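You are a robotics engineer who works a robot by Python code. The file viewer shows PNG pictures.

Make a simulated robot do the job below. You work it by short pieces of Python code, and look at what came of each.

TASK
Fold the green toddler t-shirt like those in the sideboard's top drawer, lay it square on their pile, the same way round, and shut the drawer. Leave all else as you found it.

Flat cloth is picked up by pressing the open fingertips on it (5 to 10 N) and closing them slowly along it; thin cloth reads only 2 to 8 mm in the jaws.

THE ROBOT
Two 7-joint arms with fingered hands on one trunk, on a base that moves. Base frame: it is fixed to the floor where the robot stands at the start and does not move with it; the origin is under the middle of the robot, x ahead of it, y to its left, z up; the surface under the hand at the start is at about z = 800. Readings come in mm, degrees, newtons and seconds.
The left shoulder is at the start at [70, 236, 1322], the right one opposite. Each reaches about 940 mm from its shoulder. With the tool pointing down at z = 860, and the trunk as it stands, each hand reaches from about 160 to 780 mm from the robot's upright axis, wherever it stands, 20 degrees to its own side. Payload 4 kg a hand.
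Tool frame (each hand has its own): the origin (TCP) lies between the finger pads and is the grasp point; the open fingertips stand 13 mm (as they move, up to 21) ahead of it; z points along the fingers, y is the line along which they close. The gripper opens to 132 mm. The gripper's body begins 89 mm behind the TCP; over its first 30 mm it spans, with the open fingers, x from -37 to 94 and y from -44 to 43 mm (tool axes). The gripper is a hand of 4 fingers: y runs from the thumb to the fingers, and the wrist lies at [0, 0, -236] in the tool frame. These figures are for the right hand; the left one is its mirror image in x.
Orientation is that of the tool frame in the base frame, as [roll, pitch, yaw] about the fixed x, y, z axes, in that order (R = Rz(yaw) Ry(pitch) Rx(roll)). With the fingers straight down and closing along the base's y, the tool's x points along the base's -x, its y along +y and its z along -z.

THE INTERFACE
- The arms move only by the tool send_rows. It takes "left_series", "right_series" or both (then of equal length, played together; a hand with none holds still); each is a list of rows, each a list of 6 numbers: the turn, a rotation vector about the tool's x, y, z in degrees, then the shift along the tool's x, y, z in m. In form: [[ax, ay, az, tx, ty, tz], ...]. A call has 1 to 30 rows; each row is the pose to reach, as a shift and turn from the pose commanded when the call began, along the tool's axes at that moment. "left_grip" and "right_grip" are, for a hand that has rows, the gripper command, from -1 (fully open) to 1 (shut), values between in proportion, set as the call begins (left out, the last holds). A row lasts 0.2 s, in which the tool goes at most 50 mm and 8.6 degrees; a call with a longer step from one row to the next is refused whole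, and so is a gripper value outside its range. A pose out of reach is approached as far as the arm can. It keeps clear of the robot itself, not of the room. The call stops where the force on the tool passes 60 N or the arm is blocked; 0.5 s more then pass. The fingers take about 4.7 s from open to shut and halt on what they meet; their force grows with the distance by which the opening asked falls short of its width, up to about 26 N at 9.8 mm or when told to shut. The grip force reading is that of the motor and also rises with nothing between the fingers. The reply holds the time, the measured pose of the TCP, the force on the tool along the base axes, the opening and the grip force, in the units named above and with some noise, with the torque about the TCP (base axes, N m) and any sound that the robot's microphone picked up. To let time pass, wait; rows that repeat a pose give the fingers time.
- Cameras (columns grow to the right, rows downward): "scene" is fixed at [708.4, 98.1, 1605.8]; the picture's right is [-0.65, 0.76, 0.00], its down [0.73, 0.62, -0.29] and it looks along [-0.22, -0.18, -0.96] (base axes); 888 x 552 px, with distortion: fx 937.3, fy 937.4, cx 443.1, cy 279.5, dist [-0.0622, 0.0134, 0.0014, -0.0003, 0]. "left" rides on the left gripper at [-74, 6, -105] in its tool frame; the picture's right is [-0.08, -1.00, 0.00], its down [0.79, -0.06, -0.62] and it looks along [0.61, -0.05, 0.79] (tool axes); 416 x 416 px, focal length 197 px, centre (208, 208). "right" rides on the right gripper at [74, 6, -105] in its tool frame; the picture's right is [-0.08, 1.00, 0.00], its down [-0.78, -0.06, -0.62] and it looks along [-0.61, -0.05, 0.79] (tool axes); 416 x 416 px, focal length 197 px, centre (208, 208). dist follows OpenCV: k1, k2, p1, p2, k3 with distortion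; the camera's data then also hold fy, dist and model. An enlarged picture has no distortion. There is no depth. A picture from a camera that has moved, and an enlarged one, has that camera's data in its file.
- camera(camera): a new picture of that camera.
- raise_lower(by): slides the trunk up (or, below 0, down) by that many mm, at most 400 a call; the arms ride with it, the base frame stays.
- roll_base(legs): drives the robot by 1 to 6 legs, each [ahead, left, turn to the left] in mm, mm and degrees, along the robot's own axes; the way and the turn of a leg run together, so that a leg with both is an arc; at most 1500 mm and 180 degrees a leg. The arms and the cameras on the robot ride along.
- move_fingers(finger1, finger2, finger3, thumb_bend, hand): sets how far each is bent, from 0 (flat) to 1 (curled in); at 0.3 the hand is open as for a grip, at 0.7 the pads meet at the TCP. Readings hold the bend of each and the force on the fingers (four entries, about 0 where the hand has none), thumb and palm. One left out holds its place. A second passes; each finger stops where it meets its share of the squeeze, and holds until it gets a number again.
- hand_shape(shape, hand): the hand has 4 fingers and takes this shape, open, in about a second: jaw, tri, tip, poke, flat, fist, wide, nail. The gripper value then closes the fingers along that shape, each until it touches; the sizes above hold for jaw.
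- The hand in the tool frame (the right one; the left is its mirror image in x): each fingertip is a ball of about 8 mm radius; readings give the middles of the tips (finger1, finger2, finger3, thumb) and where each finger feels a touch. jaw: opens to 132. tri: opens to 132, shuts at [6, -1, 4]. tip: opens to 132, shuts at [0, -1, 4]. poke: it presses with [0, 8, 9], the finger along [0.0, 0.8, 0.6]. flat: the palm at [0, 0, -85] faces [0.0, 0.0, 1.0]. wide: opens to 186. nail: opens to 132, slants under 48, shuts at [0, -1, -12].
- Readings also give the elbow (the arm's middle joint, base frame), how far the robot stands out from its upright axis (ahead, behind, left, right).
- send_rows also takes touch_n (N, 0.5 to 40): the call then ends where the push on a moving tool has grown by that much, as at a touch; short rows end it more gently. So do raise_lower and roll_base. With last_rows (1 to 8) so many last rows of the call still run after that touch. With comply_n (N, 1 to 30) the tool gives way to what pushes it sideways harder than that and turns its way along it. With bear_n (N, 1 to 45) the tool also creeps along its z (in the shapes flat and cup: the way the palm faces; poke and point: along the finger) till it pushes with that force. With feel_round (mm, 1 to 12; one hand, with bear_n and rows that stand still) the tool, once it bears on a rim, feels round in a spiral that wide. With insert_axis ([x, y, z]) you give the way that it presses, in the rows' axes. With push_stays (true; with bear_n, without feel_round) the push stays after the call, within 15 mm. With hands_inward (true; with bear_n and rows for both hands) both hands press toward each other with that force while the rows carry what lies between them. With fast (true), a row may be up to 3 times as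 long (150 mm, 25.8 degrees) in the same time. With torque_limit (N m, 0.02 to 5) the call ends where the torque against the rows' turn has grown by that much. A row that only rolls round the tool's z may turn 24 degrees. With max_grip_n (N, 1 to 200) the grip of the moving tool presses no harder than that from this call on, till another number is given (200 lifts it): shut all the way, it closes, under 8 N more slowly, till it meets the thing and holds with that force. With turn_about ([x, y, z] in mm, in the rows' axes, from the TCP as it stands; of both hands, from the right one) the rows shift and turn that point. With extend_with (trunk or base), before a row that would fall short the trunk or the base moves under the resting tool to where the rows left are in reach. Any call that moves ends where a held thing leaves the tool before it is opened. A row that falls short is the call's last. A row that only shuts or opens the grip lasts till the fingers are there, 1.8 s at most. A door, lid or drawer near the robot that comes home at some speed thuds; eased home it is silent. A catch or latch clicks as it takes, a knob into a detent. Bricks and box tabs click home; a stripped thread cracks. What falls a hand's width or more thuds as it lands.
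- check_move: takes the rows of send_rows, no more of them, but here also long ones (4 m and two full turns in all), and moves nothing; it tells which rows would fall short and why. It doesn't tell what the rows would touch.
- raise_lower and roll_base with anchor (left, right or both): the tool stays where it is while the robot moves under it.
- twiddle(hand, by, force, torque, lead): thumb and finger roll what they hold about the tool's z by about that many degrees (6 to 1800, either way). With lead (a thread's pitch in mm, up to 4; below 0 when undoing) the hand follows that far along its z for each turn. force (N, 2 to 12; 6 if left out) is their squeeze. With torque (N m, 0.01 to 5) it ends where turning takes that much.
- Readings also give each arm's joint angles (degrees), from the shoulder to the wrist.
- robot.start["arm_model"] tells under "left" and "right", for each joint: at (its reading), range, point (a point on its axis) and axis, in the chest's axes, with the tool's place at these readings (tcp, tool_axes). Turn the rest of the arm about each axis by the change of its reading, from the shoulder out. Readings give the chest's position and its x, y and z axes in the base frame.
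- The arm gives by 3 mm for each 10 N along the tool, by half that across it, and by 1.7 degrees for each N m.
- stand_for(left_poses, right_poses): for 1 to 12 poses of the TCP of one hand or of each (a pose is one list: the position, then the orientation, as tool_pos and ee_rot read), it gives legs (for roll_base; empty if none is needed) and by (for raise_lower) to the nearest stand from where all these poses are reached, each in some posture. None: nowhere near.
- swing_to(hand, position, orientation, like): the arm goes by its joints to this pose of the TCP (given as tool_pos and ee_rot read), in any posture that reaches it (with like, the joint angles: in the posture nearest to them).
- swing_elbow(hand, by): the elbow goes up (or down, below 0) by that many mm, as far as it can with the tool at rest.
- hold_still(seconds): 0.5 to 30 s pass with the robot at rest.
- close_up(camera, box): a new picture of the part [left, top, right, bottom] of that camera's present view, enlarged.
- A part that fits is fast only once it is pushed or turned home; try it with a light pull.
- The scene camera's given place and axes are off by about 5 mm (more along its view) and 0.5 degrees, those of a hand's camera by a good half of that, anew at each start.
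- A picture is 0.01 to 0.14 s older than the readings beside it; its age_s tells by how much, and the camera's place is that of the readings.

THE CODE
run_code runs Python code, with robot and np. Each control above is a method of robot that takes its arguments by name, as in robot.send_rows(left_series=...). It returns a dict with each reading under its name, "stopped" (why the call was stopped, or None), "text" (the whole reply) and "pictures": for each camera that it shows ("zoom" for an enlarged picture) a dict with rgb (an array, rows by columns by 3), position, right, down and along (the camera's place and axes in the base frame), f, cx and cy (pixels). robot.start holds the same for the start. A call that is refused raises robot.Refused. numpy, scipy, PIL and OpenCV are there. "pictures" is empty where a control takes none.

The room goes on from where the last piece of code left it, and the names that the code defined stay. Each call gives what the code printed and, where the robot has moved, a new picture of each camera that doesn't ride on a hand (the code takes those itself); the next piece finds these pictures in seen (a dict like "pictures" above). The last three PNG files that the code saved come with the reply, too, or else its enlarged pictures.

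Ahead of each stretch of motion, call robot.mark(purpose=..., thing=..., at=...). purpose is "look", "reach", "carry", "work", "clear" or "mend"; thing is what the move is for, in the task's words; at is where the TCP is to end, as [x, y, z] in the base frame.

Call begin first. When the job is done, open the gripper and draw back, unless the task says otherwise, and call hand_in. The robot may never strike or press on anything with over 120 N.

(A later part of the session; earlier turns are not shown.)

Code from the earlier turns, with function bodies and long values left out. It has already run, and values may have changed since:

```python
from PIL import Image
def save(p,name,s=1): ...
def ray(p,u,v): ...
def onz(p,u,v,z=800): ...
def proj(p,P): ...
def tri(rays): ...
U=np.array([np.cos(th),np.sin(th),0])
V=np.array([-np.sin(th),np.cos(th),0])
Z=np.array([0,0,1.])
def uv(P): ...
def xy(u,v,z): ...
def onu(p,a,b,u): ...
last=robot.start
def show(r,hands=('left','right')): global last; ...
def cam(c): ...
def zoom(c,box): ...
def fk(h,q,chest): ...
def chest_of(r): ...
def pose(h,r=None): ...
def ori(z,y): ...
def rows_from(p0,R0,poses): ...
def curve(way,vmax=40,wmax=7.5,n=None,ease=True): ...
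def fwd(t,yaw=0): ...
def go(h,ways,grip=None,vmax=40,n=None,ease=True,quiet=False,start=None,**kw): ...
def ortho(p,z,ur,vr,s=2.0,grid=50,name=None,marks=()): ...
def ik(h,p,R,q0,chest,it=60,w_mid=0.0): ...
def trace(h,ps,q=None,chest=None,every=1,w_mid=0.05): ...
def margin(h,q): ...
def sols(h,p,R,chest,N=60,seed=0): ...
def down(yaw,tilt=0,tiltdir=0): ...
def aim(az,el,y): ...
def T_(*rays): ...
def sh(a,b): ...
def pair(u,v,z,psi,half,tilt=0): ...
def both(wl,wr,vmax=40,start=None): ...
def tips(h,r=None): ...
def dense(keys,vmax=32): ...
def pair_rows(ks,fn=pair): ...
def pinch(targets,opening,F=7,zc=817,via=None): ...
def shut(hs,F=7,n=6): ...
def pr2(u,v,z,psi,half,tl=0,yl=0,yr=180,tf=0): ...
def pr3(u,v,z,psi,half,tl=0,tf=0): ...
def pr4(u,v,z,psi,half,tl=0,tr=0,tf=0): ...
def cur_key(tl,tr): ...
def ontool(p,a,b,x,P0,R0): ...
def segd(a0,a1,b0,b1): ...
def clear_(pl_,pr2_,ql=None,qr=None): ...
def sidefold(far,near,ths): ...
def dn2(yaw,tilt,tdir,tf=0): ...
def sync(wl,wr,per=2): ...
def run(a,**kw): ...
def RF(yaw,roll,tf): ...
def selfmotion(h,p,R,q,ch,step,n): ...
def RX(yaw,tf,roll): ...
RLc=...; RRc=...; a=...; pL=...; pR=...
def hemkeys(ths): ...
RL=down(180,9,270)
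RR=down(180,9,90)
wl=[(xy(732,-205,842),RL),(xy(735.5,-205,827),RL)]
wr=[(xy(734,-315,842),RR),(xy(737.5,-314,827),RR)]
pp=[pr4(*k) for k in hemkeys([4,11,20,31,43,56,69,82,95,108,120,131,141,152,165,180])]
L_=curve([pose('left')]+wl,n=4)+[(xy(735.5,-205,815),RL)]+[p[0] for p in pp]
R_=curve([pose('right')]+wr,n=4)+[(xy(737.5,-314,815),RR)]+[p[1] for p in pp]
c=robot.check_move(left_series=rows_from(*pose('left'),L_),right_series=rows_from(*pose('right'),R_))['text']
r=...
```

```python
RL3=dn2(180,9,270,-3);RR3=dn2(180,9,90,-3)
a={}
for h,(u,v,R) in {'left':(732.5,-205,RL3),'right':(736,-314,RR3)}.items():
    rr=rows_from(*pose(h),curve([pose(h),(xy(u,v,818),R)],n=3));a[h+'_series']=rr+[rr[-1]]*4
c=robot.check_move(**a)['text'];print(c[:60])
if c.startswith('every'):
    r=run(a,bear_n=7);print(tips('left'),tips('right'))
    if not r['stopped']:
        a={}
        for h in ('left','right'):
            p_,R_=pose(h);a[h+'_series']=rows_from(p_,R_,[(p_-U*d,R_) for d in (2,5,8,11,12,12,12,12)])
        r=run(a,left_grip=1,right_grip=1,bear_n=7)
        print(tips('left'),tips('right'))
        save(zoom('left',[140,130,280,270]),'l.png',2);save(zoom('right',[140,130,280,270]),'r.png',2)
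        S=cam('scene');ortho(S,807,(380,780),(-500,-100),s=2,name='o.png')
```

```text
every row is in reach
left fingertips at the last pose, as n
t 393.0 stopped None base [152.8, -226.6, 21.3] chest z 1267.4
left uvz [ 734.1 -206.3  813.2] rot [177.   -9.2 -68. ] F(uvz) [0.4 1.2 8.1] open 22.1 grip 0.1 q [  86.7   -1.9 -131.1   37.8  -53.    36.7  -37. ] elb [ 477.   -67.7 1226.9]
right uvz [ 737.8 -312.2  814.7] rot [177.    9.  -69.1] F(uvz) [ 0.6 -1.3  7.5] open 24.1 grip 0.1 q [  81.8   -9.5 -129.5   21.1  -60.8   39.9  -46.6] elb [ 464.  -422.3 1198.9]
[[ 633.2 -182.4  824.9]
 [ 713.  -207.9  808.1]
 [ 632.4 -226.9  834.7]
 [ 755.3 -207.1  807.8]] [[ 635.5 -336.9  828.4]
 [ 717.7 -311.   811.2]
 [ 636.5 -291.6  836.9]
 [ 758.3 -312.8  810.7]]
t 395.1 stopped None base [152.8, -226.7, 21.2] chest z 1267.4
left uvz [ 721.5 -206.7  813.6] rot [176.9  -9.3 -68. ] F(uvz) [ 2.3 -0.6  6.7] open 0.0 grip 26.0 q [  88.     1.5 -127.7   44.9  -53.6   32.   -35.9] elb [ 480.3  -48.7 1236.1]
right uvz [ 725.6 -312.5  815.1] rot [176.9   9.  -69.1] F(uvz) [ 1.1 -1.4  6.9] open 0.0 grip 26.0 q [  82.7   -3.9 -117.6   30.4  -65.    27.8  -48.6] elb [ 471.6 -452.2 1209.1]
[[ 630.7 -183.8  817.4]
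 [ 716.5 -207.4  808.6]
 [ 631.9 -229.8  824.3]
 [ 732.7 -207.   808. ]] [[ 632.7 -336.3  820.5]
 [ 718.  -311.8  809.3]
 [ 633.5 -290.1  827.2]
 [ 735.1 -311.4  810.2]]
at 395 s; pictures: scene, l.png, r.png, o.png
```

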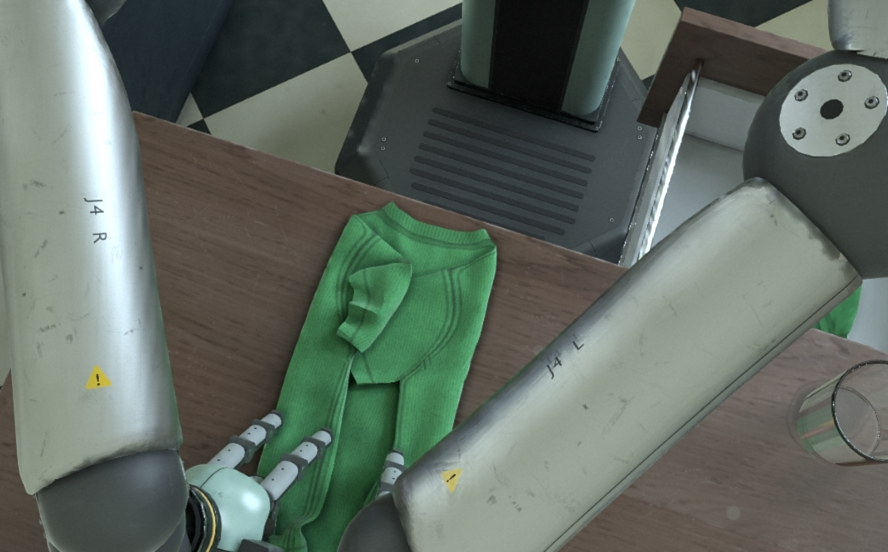

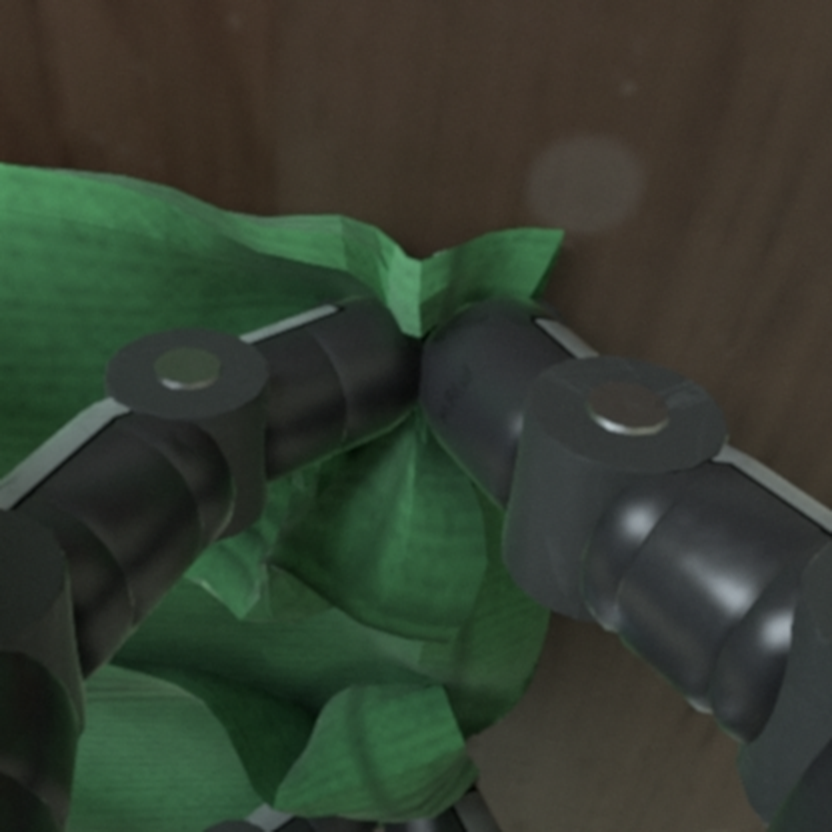

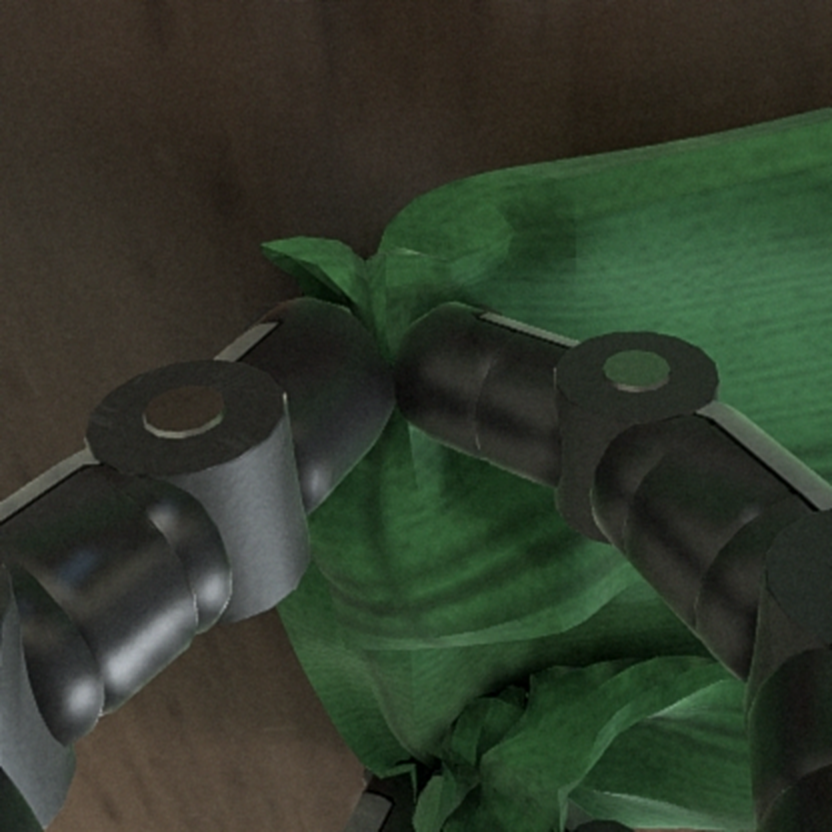

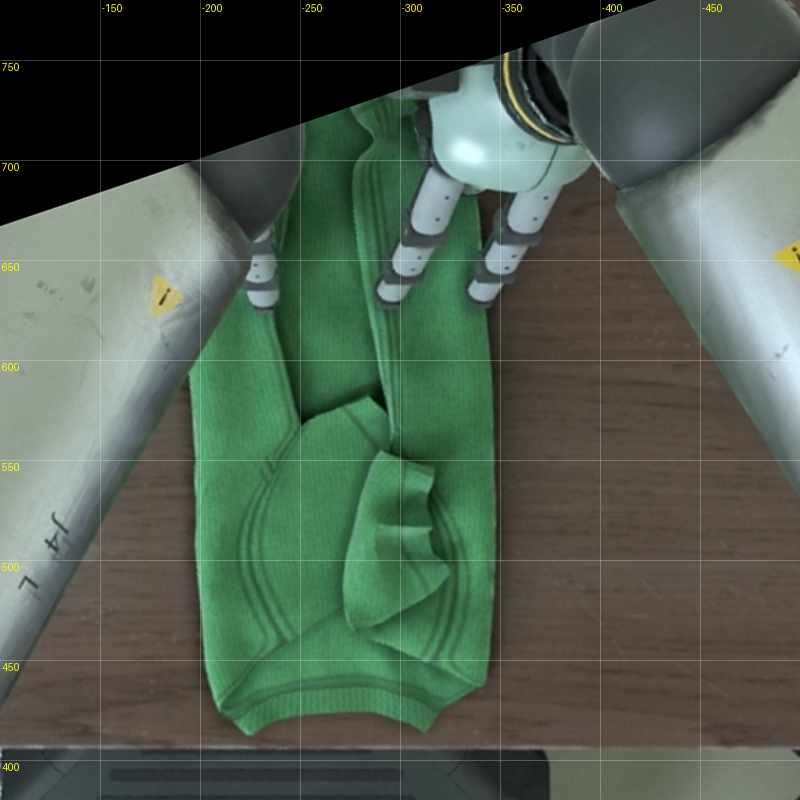

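```python
p=cam('scene'); save(p,'s.png',1)
print(pose('left'),pose('right'))
```

```text
(array([747.2,  70.8, 813.6]), array([[ 0.4, -0.9,  0. ],
       [-0.9, -0.4, -0.2],
       [ 0.2,  0.1, -1. ]])) (array([789.6, -26.2, 815.1]), array([[ 0.4, -0.9, -0.1],
       [-0.9, -0.4,  0.1],
       [-0.2,  0.1, -1. ]]))
at 395 s; pictures: s.png
```

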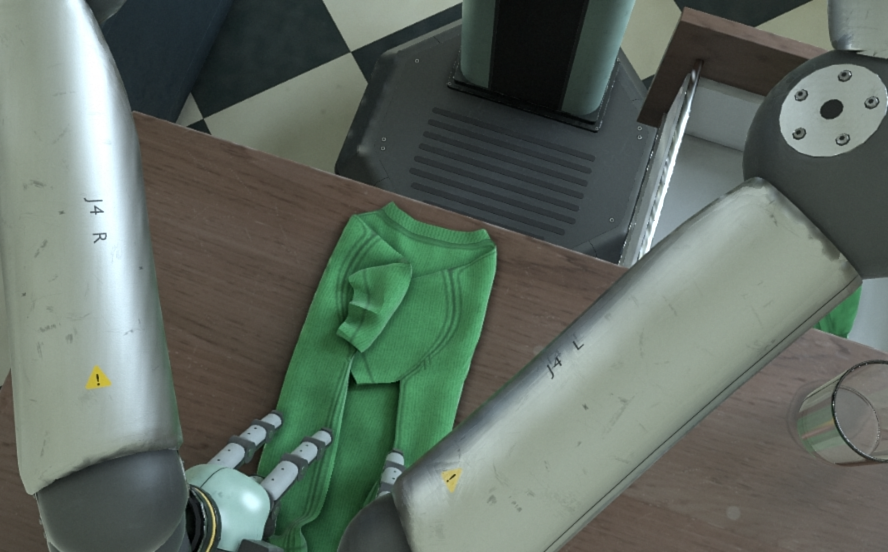

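```python
robot.mark(purpose='work',thing='green t-shirt: fold the hem up to the shoulders',at=[float(x) for x in xy(462,-218,838)])
ks=hemkeys([4,11,20,31,43,56,69,82,95,108,120,131,141,148,151])
a=pair_rows(ks,fn=pr4)
r=run(a)
p=cam('scene');save(p,'s.png',1)
ortho(p,812,(380,800),(-450,-100),s=2,name='o.png')
```

```text
t 399.6 stopped None base [152.8, -226.7, 21.2] chest z 1267.4
left uvz [ 477.4 -217.6  884.9] rot [-157.2   -8.2  -72. ] F(uvz) [-0.1 -0.4  0. ] open 0.0 grip 11.6 q [  98.9   19.9 -119.6  132.1  -62.2  -35.1   15. ] elb [ 467.3   60.6 1304. ]
right uvz [ 477.2 -326.9  885.6] rot [-156.9    8.3  -65.2] F(uvz) [ 0.5 -0.6 -1.5] open 0.0 grip 11.3 q [  90.4   25.8 -110.7  132.5  -70.5  -37.8   11.3] elb [ 457.4 -628.1 1258.9]
at 400 s; pictures: scene, s.png, o.png
```

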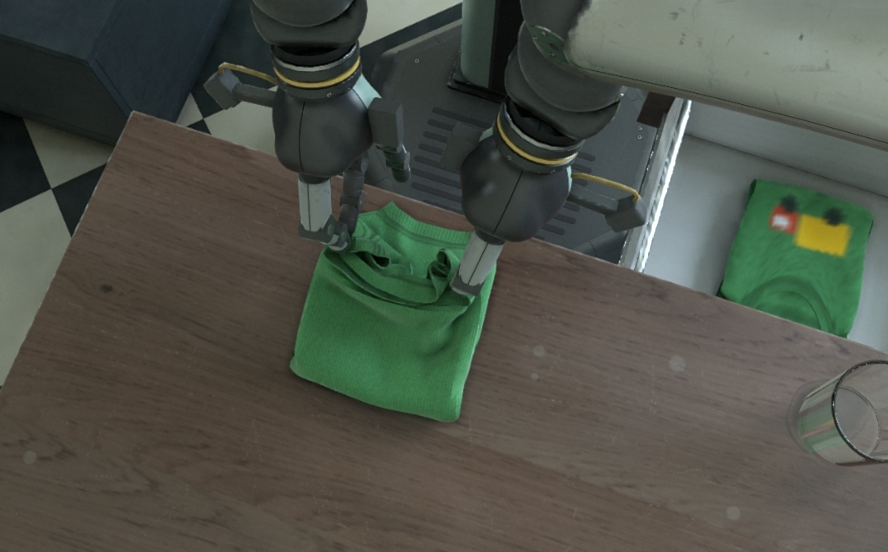

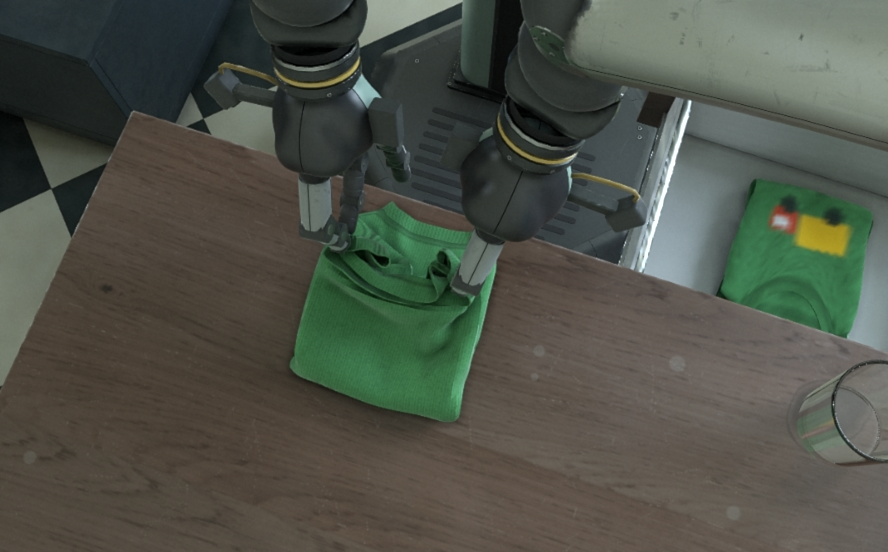

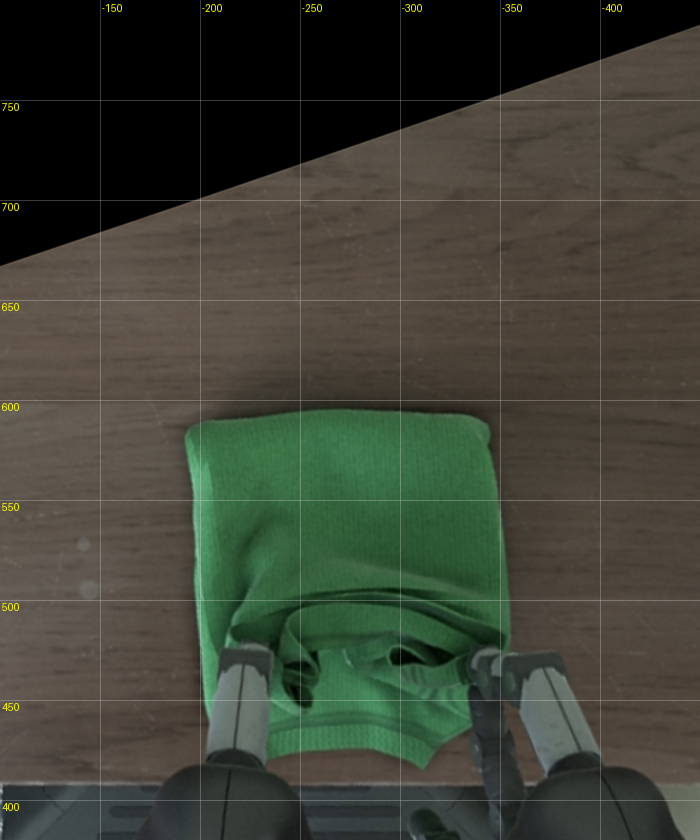

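```python
z=zoom('scene',(270,180,520,430));save(z,'z.png',1)
l=cam('left');rr=cam('right');save(l,'l.png',2);save(rr,'r.png',2)
```

```text
at 405 s; pictures: z.png, l.png, r.png
```

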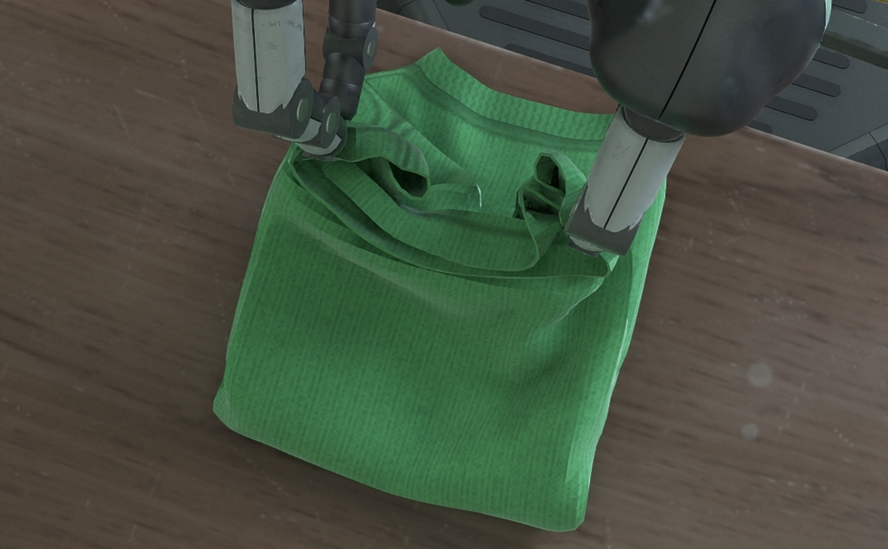

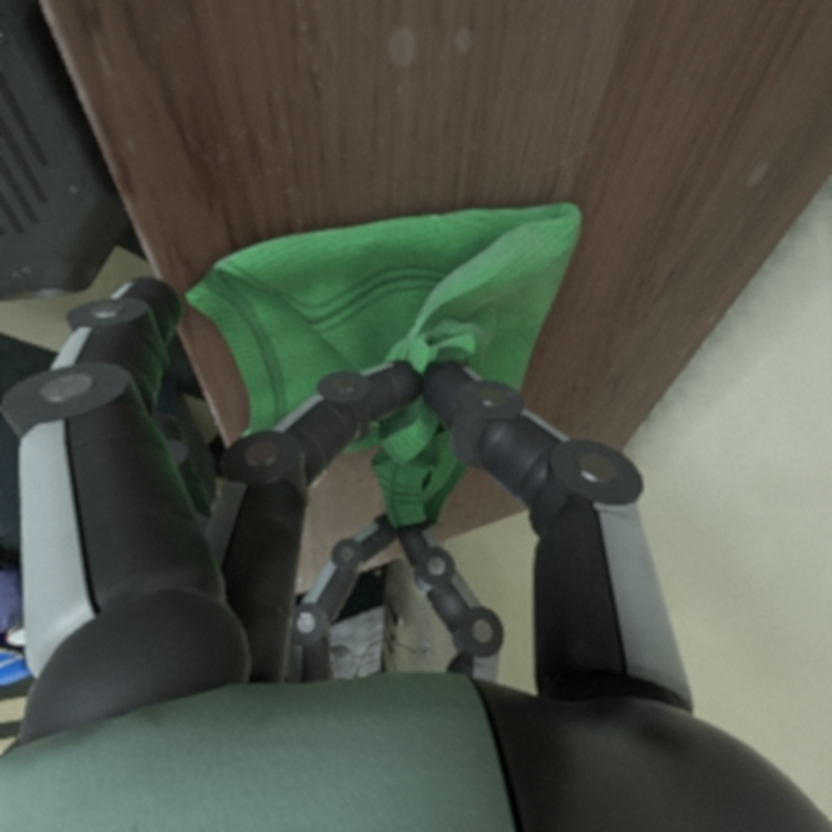

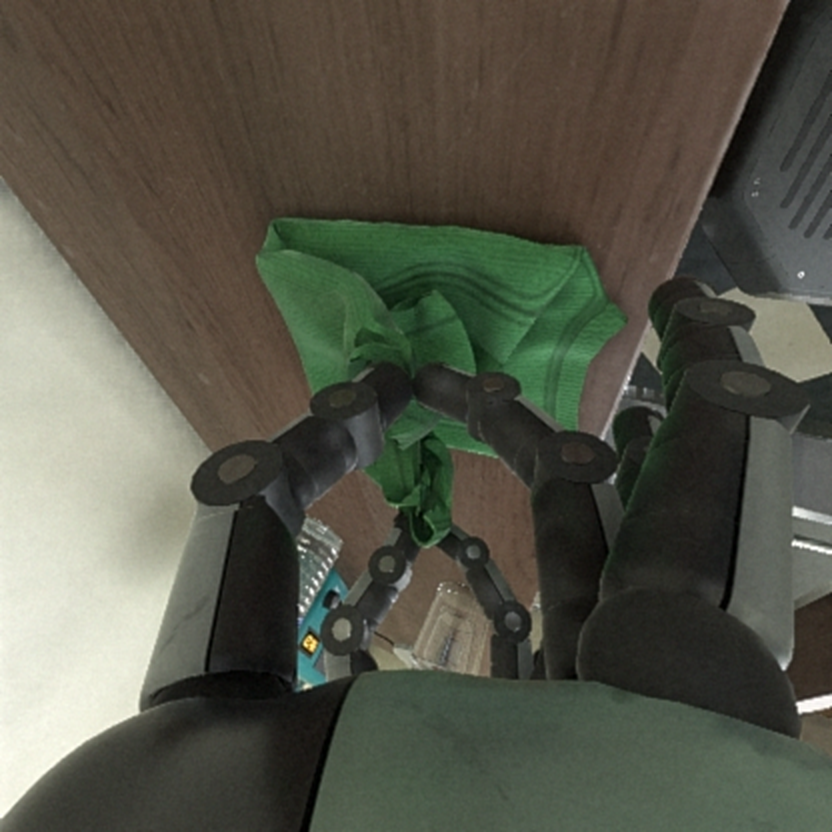

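```python
print([k for k in last.keys()])
for h in ('left','right'):
    p0,R0=pose(h)
    T=tips(h)
    print(h,T)
```

```text
['stopped', 'text', 'clock', 'left_tool_pos', 'left_ee_rot', 'left_ft_force', 'left_wrist_torque', 'left_opening', 'left_grip_force', 'left_shape', 'left_bend', 'left_finger forces', 'left_fingertips', 'left_joint angles', 'left_elbow', 'right_tool_pos', 'right_ee_rot', 'right_ft_force', 'right_wrist_torque', 'right_opening', 'right_grip_force', 'right_shape', 'right_bend', 'right_finger forces', 'right_fingertips', 'right_joint angles', 'right_elbow', "left joints allow a turn about the tool's z of", "right joints allow a turn about the tool's z of", 'trunk travel left (down, up)', 'robot x, y, heading', 'stands out', 'chest position', 'chest axes', 'pictures']
left [[ 409.2 -195.6  849.2]
 [ 475.1 -218.2  878.2]
 [ 395.1 -240.3  855.5]
 [ 490.  -218.6  884.7]]
right [[ 408.9 -349.   848.1]
 [ 472.9 -326.2  877.1]
 [ 405.9 -303.8  855.4]
 [ 487.9 -325.8  885.3]]
at 405 s; pictures: none, as the robot has not moved
```

```python
loc={}
for h in ('left','right'):
    p0,R0=pose(h)
    T=np.array(last[h+'_fingertips']);loc[h]=(T-p0)@R0
    print(h,loc[h],last[h+'_bend'])
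def edge_d(P):
    q=uv(P);du=max(404-q[0],0);dz=max(q[2]-800,0,775-q[2]);return round(float(np.hypot(du,dz)),1)
for (u,z,tf) in [(458,842,30),(456,842,32),(456,846,35),(445,836,33),(432,832,33),(420,834,30)]:
    pl,pr_=pr4(u,-272.5,z,90,55.5,9,9,tf)
    print(u,z,tf)
    for h,(p,R) in (('left',pl),('right',pr_)):
        W=p+loc[h]@R.T
        print('   ',h,[tuple(np.round(uv(w)[[0,2]]).astype(int).tolist()) for w in W],[edge_d(w) for w in W[[0,2]]])
```

```text
left [[-391.9  772.7  580.1]
 [-316.9  776.8  588. ]
 [-388.4  731.2  602.7]
 [-301.6  782.   588.4]] [0.27, 0.71, 0.15, 0.7]
right [[-283.6  736.6  698.8]
 [-230.4  779.2  670.4]
 [-302.6  776.3  685.8]
 [-215.1  786.1  666.9]] [0.26, 0.71, 0.26, 0.7]
458 842 30
    left [(106, -94), (100, -92), (153, -92), (95, -93)] [918.3, 902.4]
    right [(143, -86), (96, -90), (101, -92), (90, -92)] [899.3, 918.3]
456 842 32
    left [(137, -105), (131, -104), (184, -102), (126, -105)] [920.0, 904.1]
    right [(174, -96), (127, -102), (131, -104), (121, -105)] [901.0, 919.9]
456 846 35
    left [(187, -117), (181, -116), (233, -111), (176, -117)] [917.8, 902.1]
    right [(223, -106), (177, -114), (181, -115), (171, -117)] [899.0, 917.7]
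445 836 33
    left [(142, -117), (137, -116), (189, -112), (131, -117)] [929.4, 913.1]
    right [(179, -107), (133, -113), (137, -115), (126, -116)] [910.1, 929.3]
432 832 33
    left [(129, -121), (124, -120), (176, -116), (118, -121)] [936.9, 920.1]
    right [(166, -111), (120, -117), (124, -119), (113, -120)] [917.3, 937.0]
420 834 30
    left [(68, -102), (62, -100), (115, -100), (57, -101)] [938.8, 921.3]
    right [(105, -94), (58, -98), (63, -100), (52, -100)] [918.6, 939.0]
at 405 s; pictures: none, as the robot has not moved
```

```python
loc={h:np.array(last[h+'_fingertips']) for h in ('left','right')}
print(loc)
for (u,z,tf) in [(458,842,30),(456,842,32),(456,846,35),(445,836,33),(432,832,33),(420,834,30)]:
    pl,pr_=pr4(u,-272.5,z,90,55.5,9,9,tf)
    print(u,z,tf)
    for h,(p,R) in (('left',pl),('right',pr_)):
        W=p+loc[h]@R.T
        print('   ',h,[tuple(np.round(uv(w)[[0,2]]).astype(int).tolist()) for w in W],[edge_d(w) for w in W[[0,2]]])
```

```text
{'left': array([[-22.8,  76.7,   3.3],
       [ -0.2,   4.7,   5.3],
       [ 23.1,  87.3,  -0.9],
       [  0.2, -11.5,   5.1]]), 'right': array([[ 23.3,  77.5,   4.5],
       [  0.3,   7.3,   6.2],
       [-22.6,  77.5,   3.7],
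       [ -0.4,  -9.7,   4.5]])}
458 842 30
    left [(395, 798), (457, 835), (380, 802), (470, 843)] [9.0, 24.0]
    right [(395, 796), (455, 833), (391, 803), (469, 843)] [9.1, 13.4]
456 842 32
    left [(395, 796), (455, 835), (380, 800), (468, 844)] [9.4, 24.4]
    right [(395, 794), (453, 833), (390, 801), (467, 843)] [9.4, 13.7]
456 846 35
    left [(397, 796), (455, 839), (382, 800), (468, 848)] [6.9, 22.1]
    right [(397, 795), (454, 837), (393, 801), (466, 848)] [6.8, 11.5]
445 836 33
    left [(384, 789), (444, 829), (369, 792), (457, 838)] [19.6, 34.7]
    right [(384, 787), (442, 827), (380, 794), (456, 838)] [19.6, 23.9]
432 832 33
    left [(371, 785), (431, 825), (356, 788), (444, 834)] [32.6, 47.7]
    right [(371, 783), (429, 823), (367, 790), (443, 834)] [32.6, 36.9]
420 834 30
    left [(357, 790), (419, 827), (342, 794), (432, 835)] [47.0, 61.9]
    right [(357, 788), (417, 825), (353, 795), (431, 835)] [47.1, 51.1]
at 405 s; pictures: none, as the robot has not moved
```

```python
ks=[(472,-272,877,90,54.7,9,9,24),(463,-272.5,863,90,55.2,9,9,25.5),(455,-273,851,90,55.7,9,9,27),(451,-273,845.5,90,56,9,9,28),(450,-273,844,90,56,9,9,28)]
r=run(pair_rows(ks,fn=pr4))
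p=cam('scene')
ortho(p,812,(380,660),(-420,-130),s=2.5,name='o.png')
l=cam('left');rr=cam('right')
Image.fromarray(np.hstack([np.asarray(l['rgb']),np.asarray(rr['rgb'])]).astype(np.uint8)).resize((1664,832),Image.LANCZOS).save('lr.png')
z=zoom('scene',(270,180,520,430));save(z,'z.png',1)
```

```text
t 410.1 stopped None base [152.8, -226.7, 21.3] chest z 1266.5
left uvz [ 450.6 -216.7  844.2] rot [-151.3   -7.6  -73. ] F(uvz) [-0.1 -0.5  0.1] open 0.0 grip 12.1 q [  92.3   12.2 -126.1  132.7  -65.8  -50.9   24.9] elb [ 479.    16.3 1261.9]
right uvz [ 449.9 -329.   843.6] rot [-151.6    8.   -64.4] F(uvz) [ 0.8 -0.2 -1.9] open 0.0 grip 11.8 q [  83.6   21.1 -117.3  133.1  -72.3  -53.9   17.6] elb [ 462.1 -602.2 1215.1]
at 413 s; pictures: scene, o.png, lr.png, z.png
```

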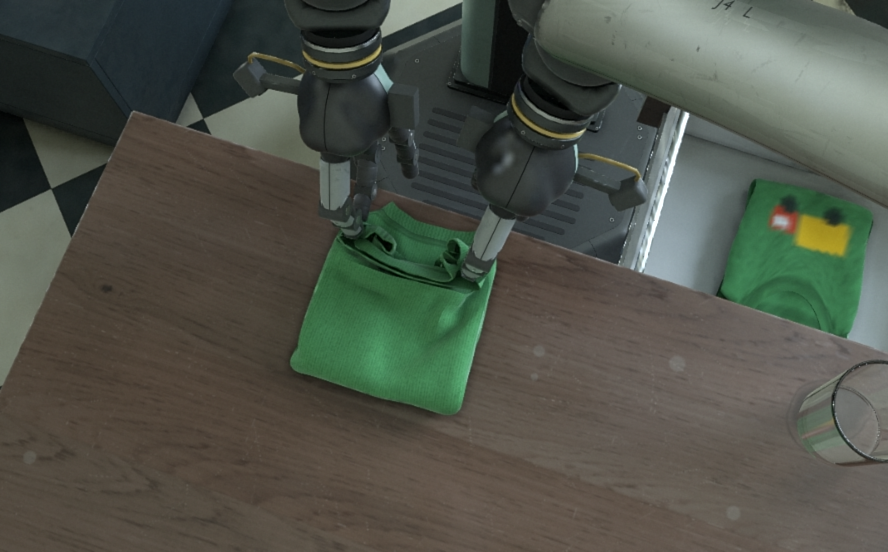

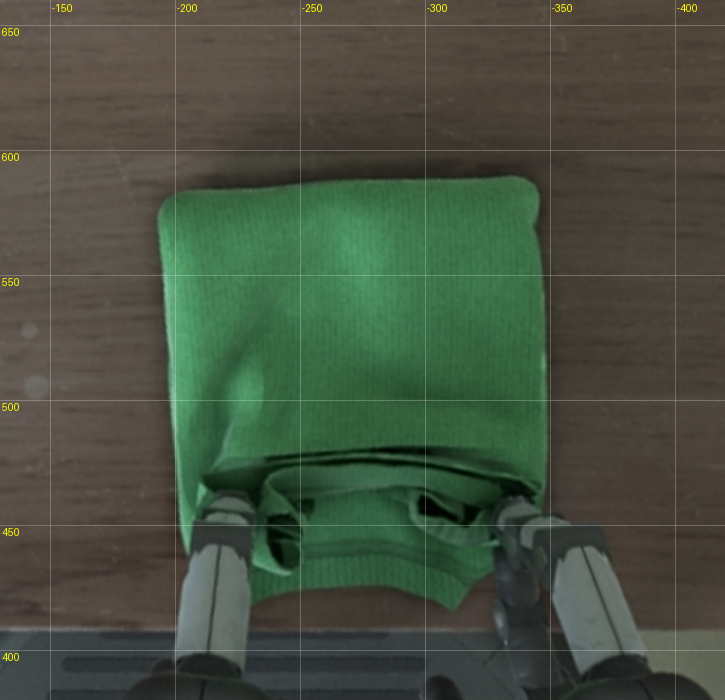

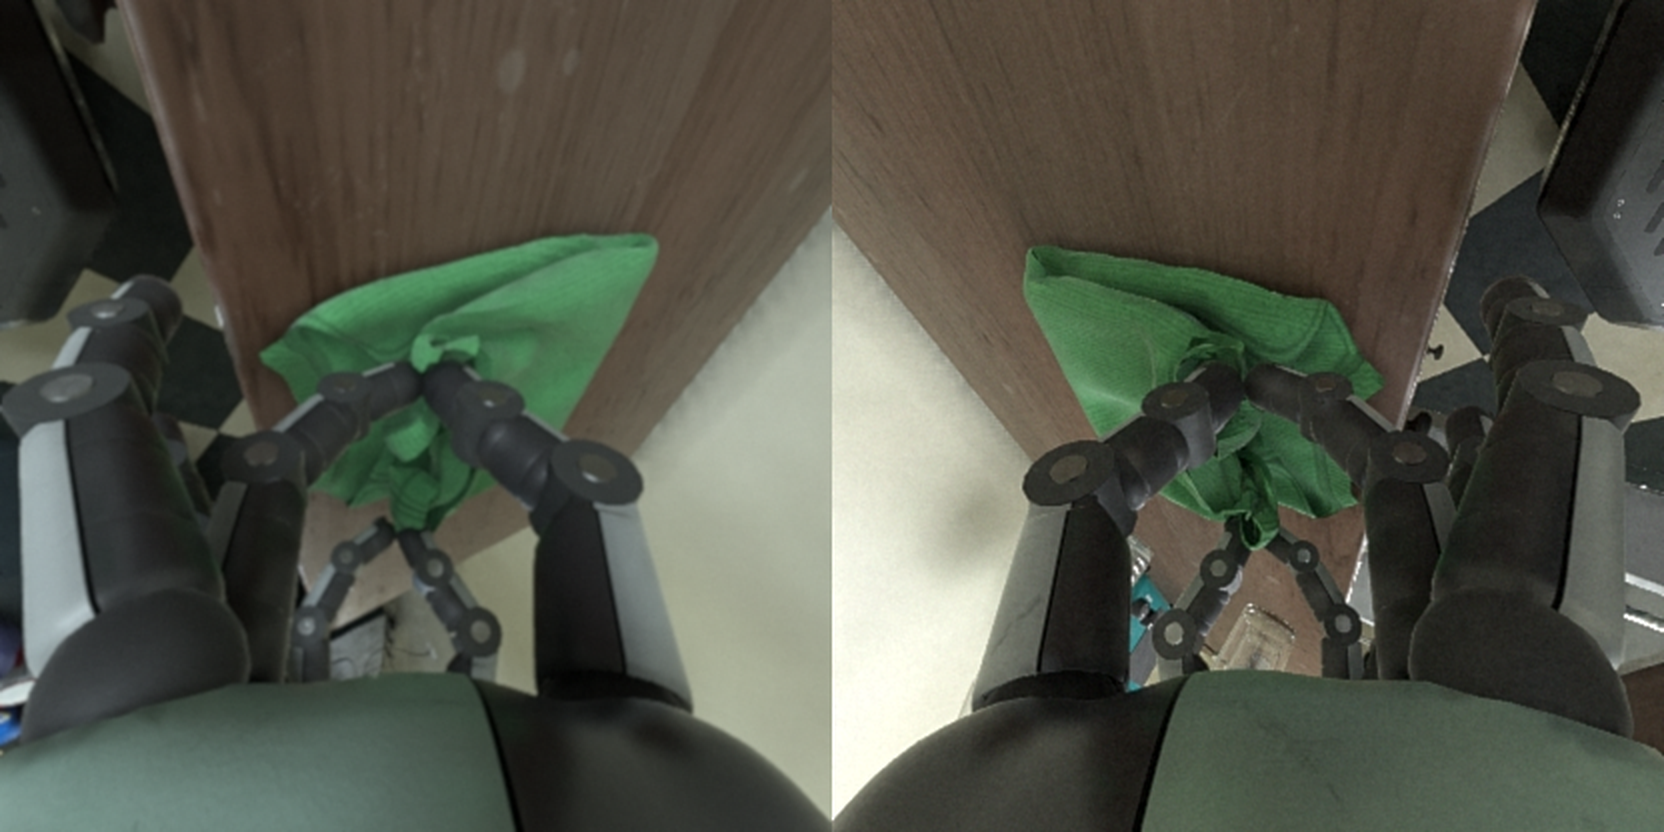

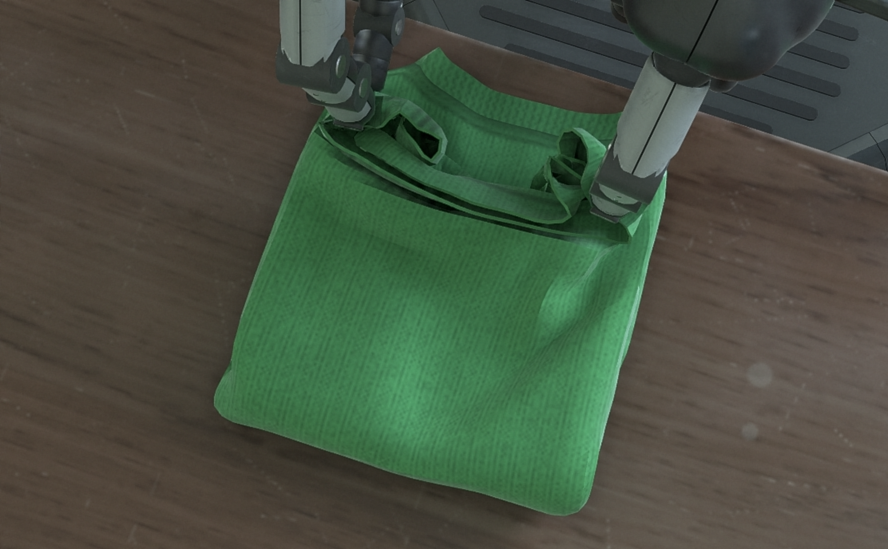

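```python
robot.mark(purpose='clear',thing='green t-shirt: let the hem fall flat',at=[float(x) for x in xy(412,-217,850)])
path=[(449.5,843.5,28),(448,842,26.5),(445,839.5,24),(440.5,836.5,21),(435,833.5,18),(428.5,831.5,15),(421.5,830.5,13),(415,831,11.5),(410,834,10.5),(408,841,10),(409,848,9.5),(410,851,9)]
ks=[(u,-273,z,90,56,9,9,tf) for u,z,tf in path]
a=pair_rows(ks,fn=pr4)
g=1-31/66
r=run(a,left_grip=g,right_grip=g)
p=cam('scene')
ortho(p,812,(380,660),(-420,-130),s=2.5,name='o.png')
l=cam('left');rr=cam('right')
Image.fromarray(np.hstack([np.asarray(l['rgb']),np.asarray(rr['rgb'])]).astype(np.uint8)).resize((1664,832),Image.LANCZOS).save('lr.png')
z=zoom('scene',(270,180,520,430));save(z,'z.png',1)
```

```text
t 416.4 stopped None base [152.8, -226.7, 21.2] chest z 1266.9
left uvz [ 409.5 -217.3  851.1] rot [-171.1   -9.1  -69.8] F(uvz) [-0.1 -0.4 -0.1] open 31.8 grip 0.1 q [  94.3   21.3 -119.6  132.4  -59.   -26.4   13.9] elb [ 467.2   68.3 1277.1]
right uvz [ 410.1 -328.2  850.9] rot [-170.8    8.6  -67. ] F(uvz) [ 0.2 -0.8 -0.7] open 32.4 grip 0.1 q [  86.4   26.5 -111.2  132.7  -67.9  -28.6   10.5] elb [ 454.6 -632.5 1236.2]
at 416 s; pictures: scene, o.png, lr.png, z.png
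```

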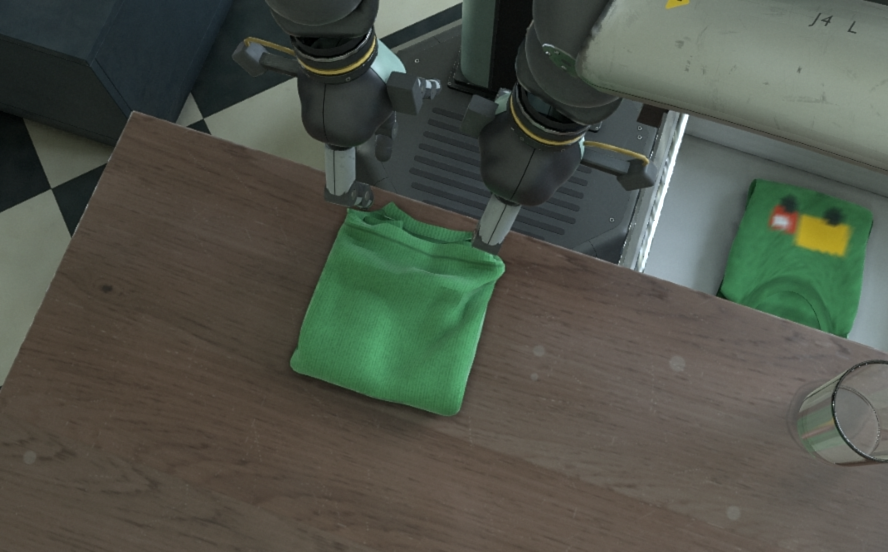

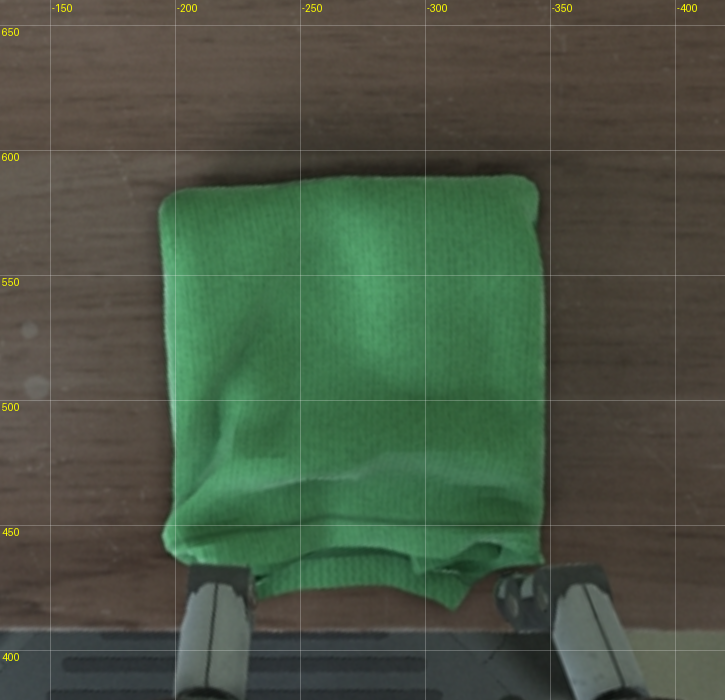

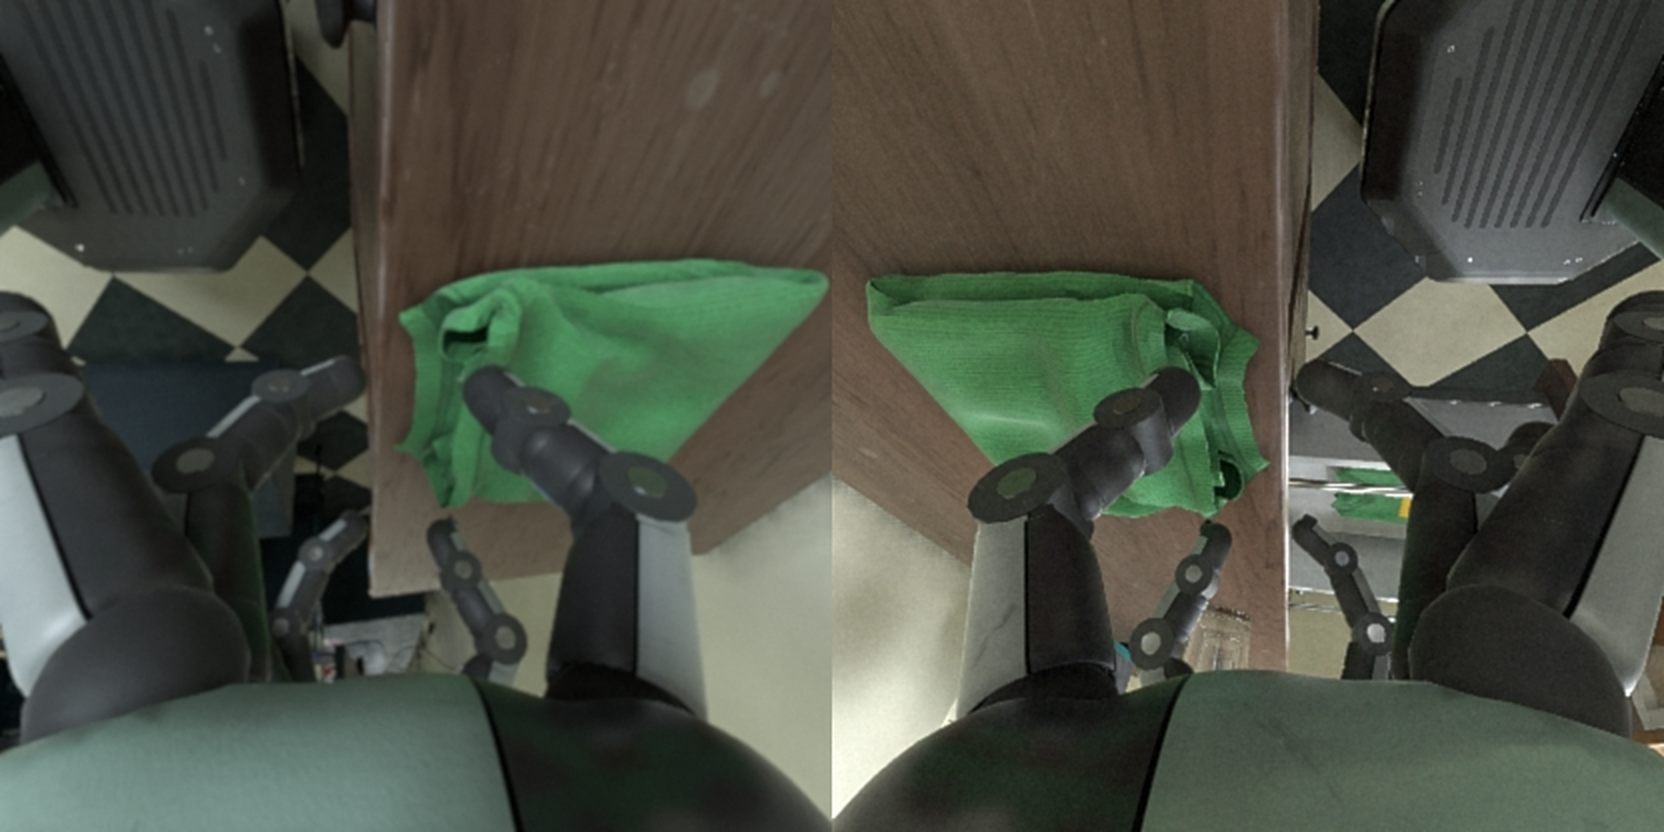

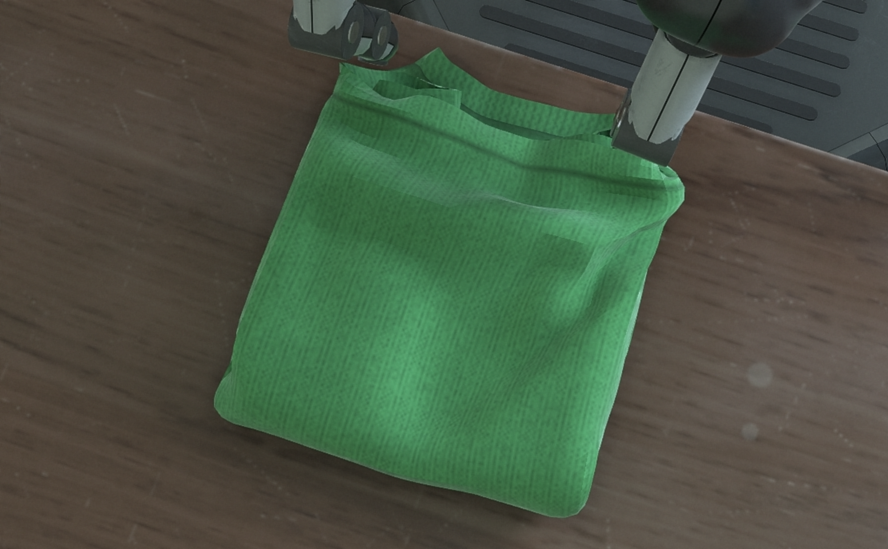

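```python
print(last['left_fingertips'],last['right_fingertips'])
zl=zoom('left',(180,120,300,240));zr=zoom('right',(130,120,250,240))
save(zl,'zl.png',2);save(zr,'zr.png',2)
zs=zoom('scene',(330,185,520,305));save(zs,'zs.png',1)
print(np.asarray(zl['rgb']).shape,np.asarray(zs['rgb']).shape)
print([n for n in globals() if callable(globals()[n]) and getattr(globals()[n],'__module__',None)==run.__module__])
```

```text
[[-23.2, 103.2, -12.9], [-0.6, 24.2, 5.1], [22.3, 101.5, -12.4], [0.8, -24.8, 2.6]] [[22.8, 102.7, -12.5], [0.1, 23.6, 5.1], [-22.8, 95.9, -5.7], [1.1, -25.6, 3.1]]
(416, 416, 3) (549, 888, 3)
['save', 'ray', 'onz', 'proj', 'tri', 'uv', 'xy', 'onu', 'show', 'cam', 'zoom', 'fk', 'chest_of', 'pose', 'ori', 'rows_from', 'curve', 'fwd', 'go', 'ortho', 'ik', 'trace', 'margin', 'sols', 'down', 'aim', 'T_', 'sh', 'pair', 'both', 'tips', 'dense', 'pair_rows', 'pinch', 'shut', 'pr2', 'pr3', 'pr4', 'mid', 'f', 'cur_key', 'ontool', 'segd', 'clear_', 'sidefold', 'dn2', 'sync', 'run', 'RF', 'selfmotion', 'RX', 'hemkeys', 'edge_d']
at 416 s; pictures: zl.png, zr.png, zs.png
```

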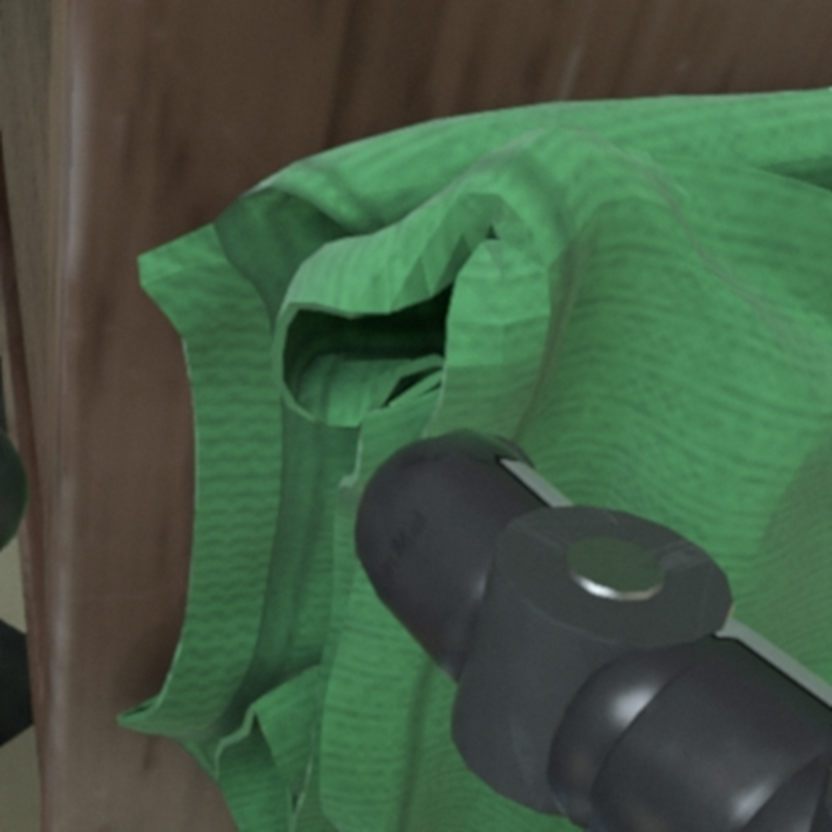

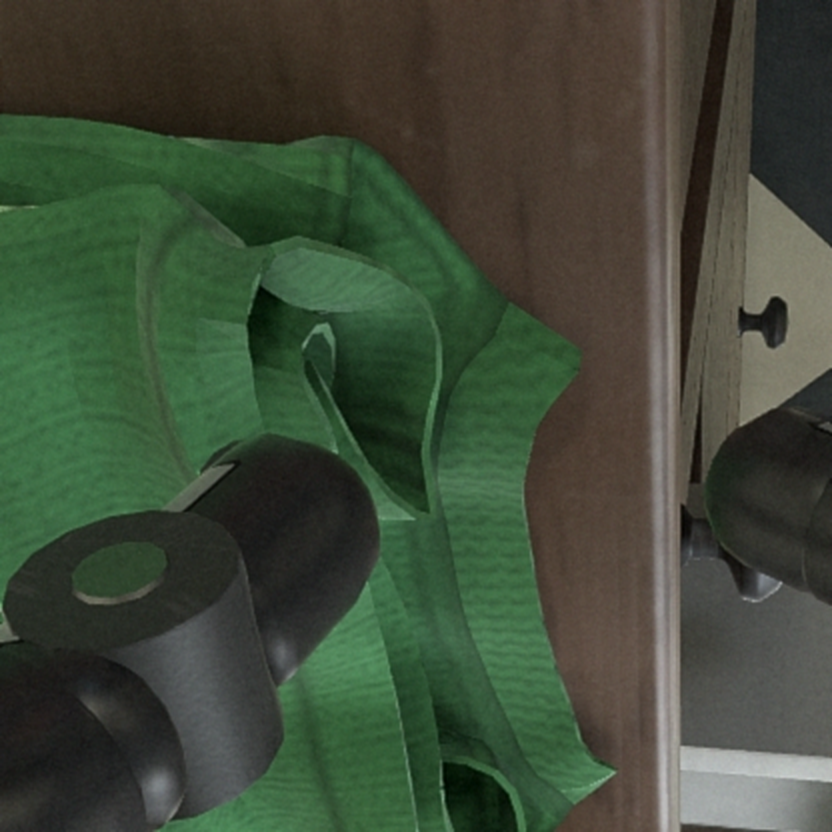

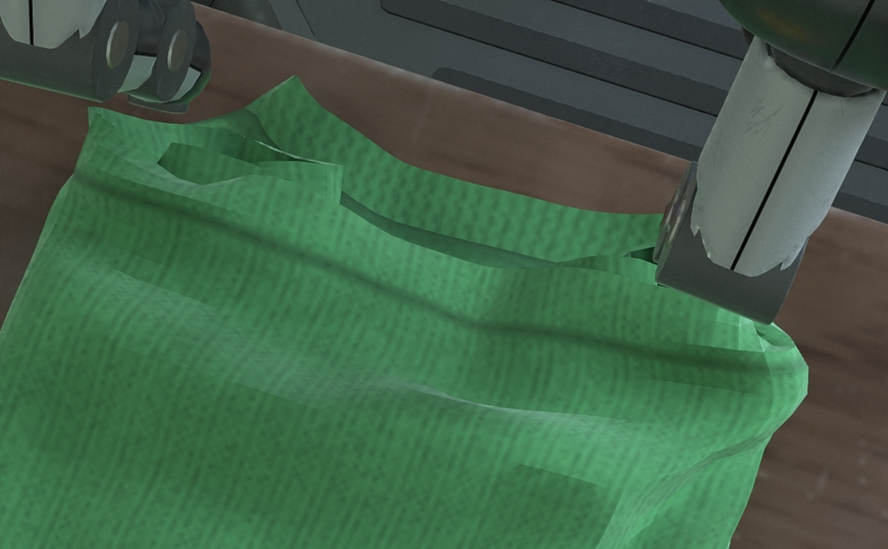

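```python
def Z_(p,x,y,z,s=2): return np.round(uv(onz(p,x/s,y/s,z)),1)
try:
    print('L neck pt',Z_(zl,140,258,803),'shoulder corner',Z_(zl,295,163,806),'collar base',Z_(zl,215,225,804))
    print('R neck pt',Z_(zr,581,358,803),'shoulder corner',Z_(zr,353,138,806),'collar base',Z_(zr,510,302,804))
    for zz in (815,825,835):
        print(zz,'L hem edge',Z_(zl,448,330,zz),Z_(zl,470,245,zz),'flap',Z_(zl,280,340,zz),' R hem',Z_(zr,248,330,zz),Z_(zr,262,260,zz),'flap',Z_(zr,438,380,zz))
except Exception as e: print(e)
```

```text
L neck pt [ 409.5 -217.   803. ] shoulder corner [ 425.7 -203.   806. ] collar base [ 417.9 -212.   804. ]
R neck pt [ 413.8 -313.4  803. ] shoulder corner [ 437.3 -344.6  806. ] collar base [ 422.  -322.2  804. ]
815 L hem edge [ 444.7 -219.4  815. ] [ 444.7 -207.9  815. ] flap [ 424.6 -220.3  815. ]  R hem [ 451.5 -324.9  815. ] [ 447.5 -334.6  815. ] flap [ 429.3 -318.5  815. ]
825 L hem edge [ 440.3 -212.   825. ] [ 440.3 -201.5  825. ] flap [ 421.8 -212.9  825. ]  R hem [ 446.7 -332.2  825. ] [ 443.  -341.1  825. ] flap [ 426.2 -326.3  825. ]
835 L hem edge [ 435.9 -204.7  835. ] [ 435.9 -195.   835. ] flap [ 419.  -205.5  835. ]  R hem [ 441.9 -339.5  835. ] [ 438.5 -347.6  835. ] flap [ 423.2 -334.   835. ]
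at 416 s; pictures: none, as the robot has not moved
```

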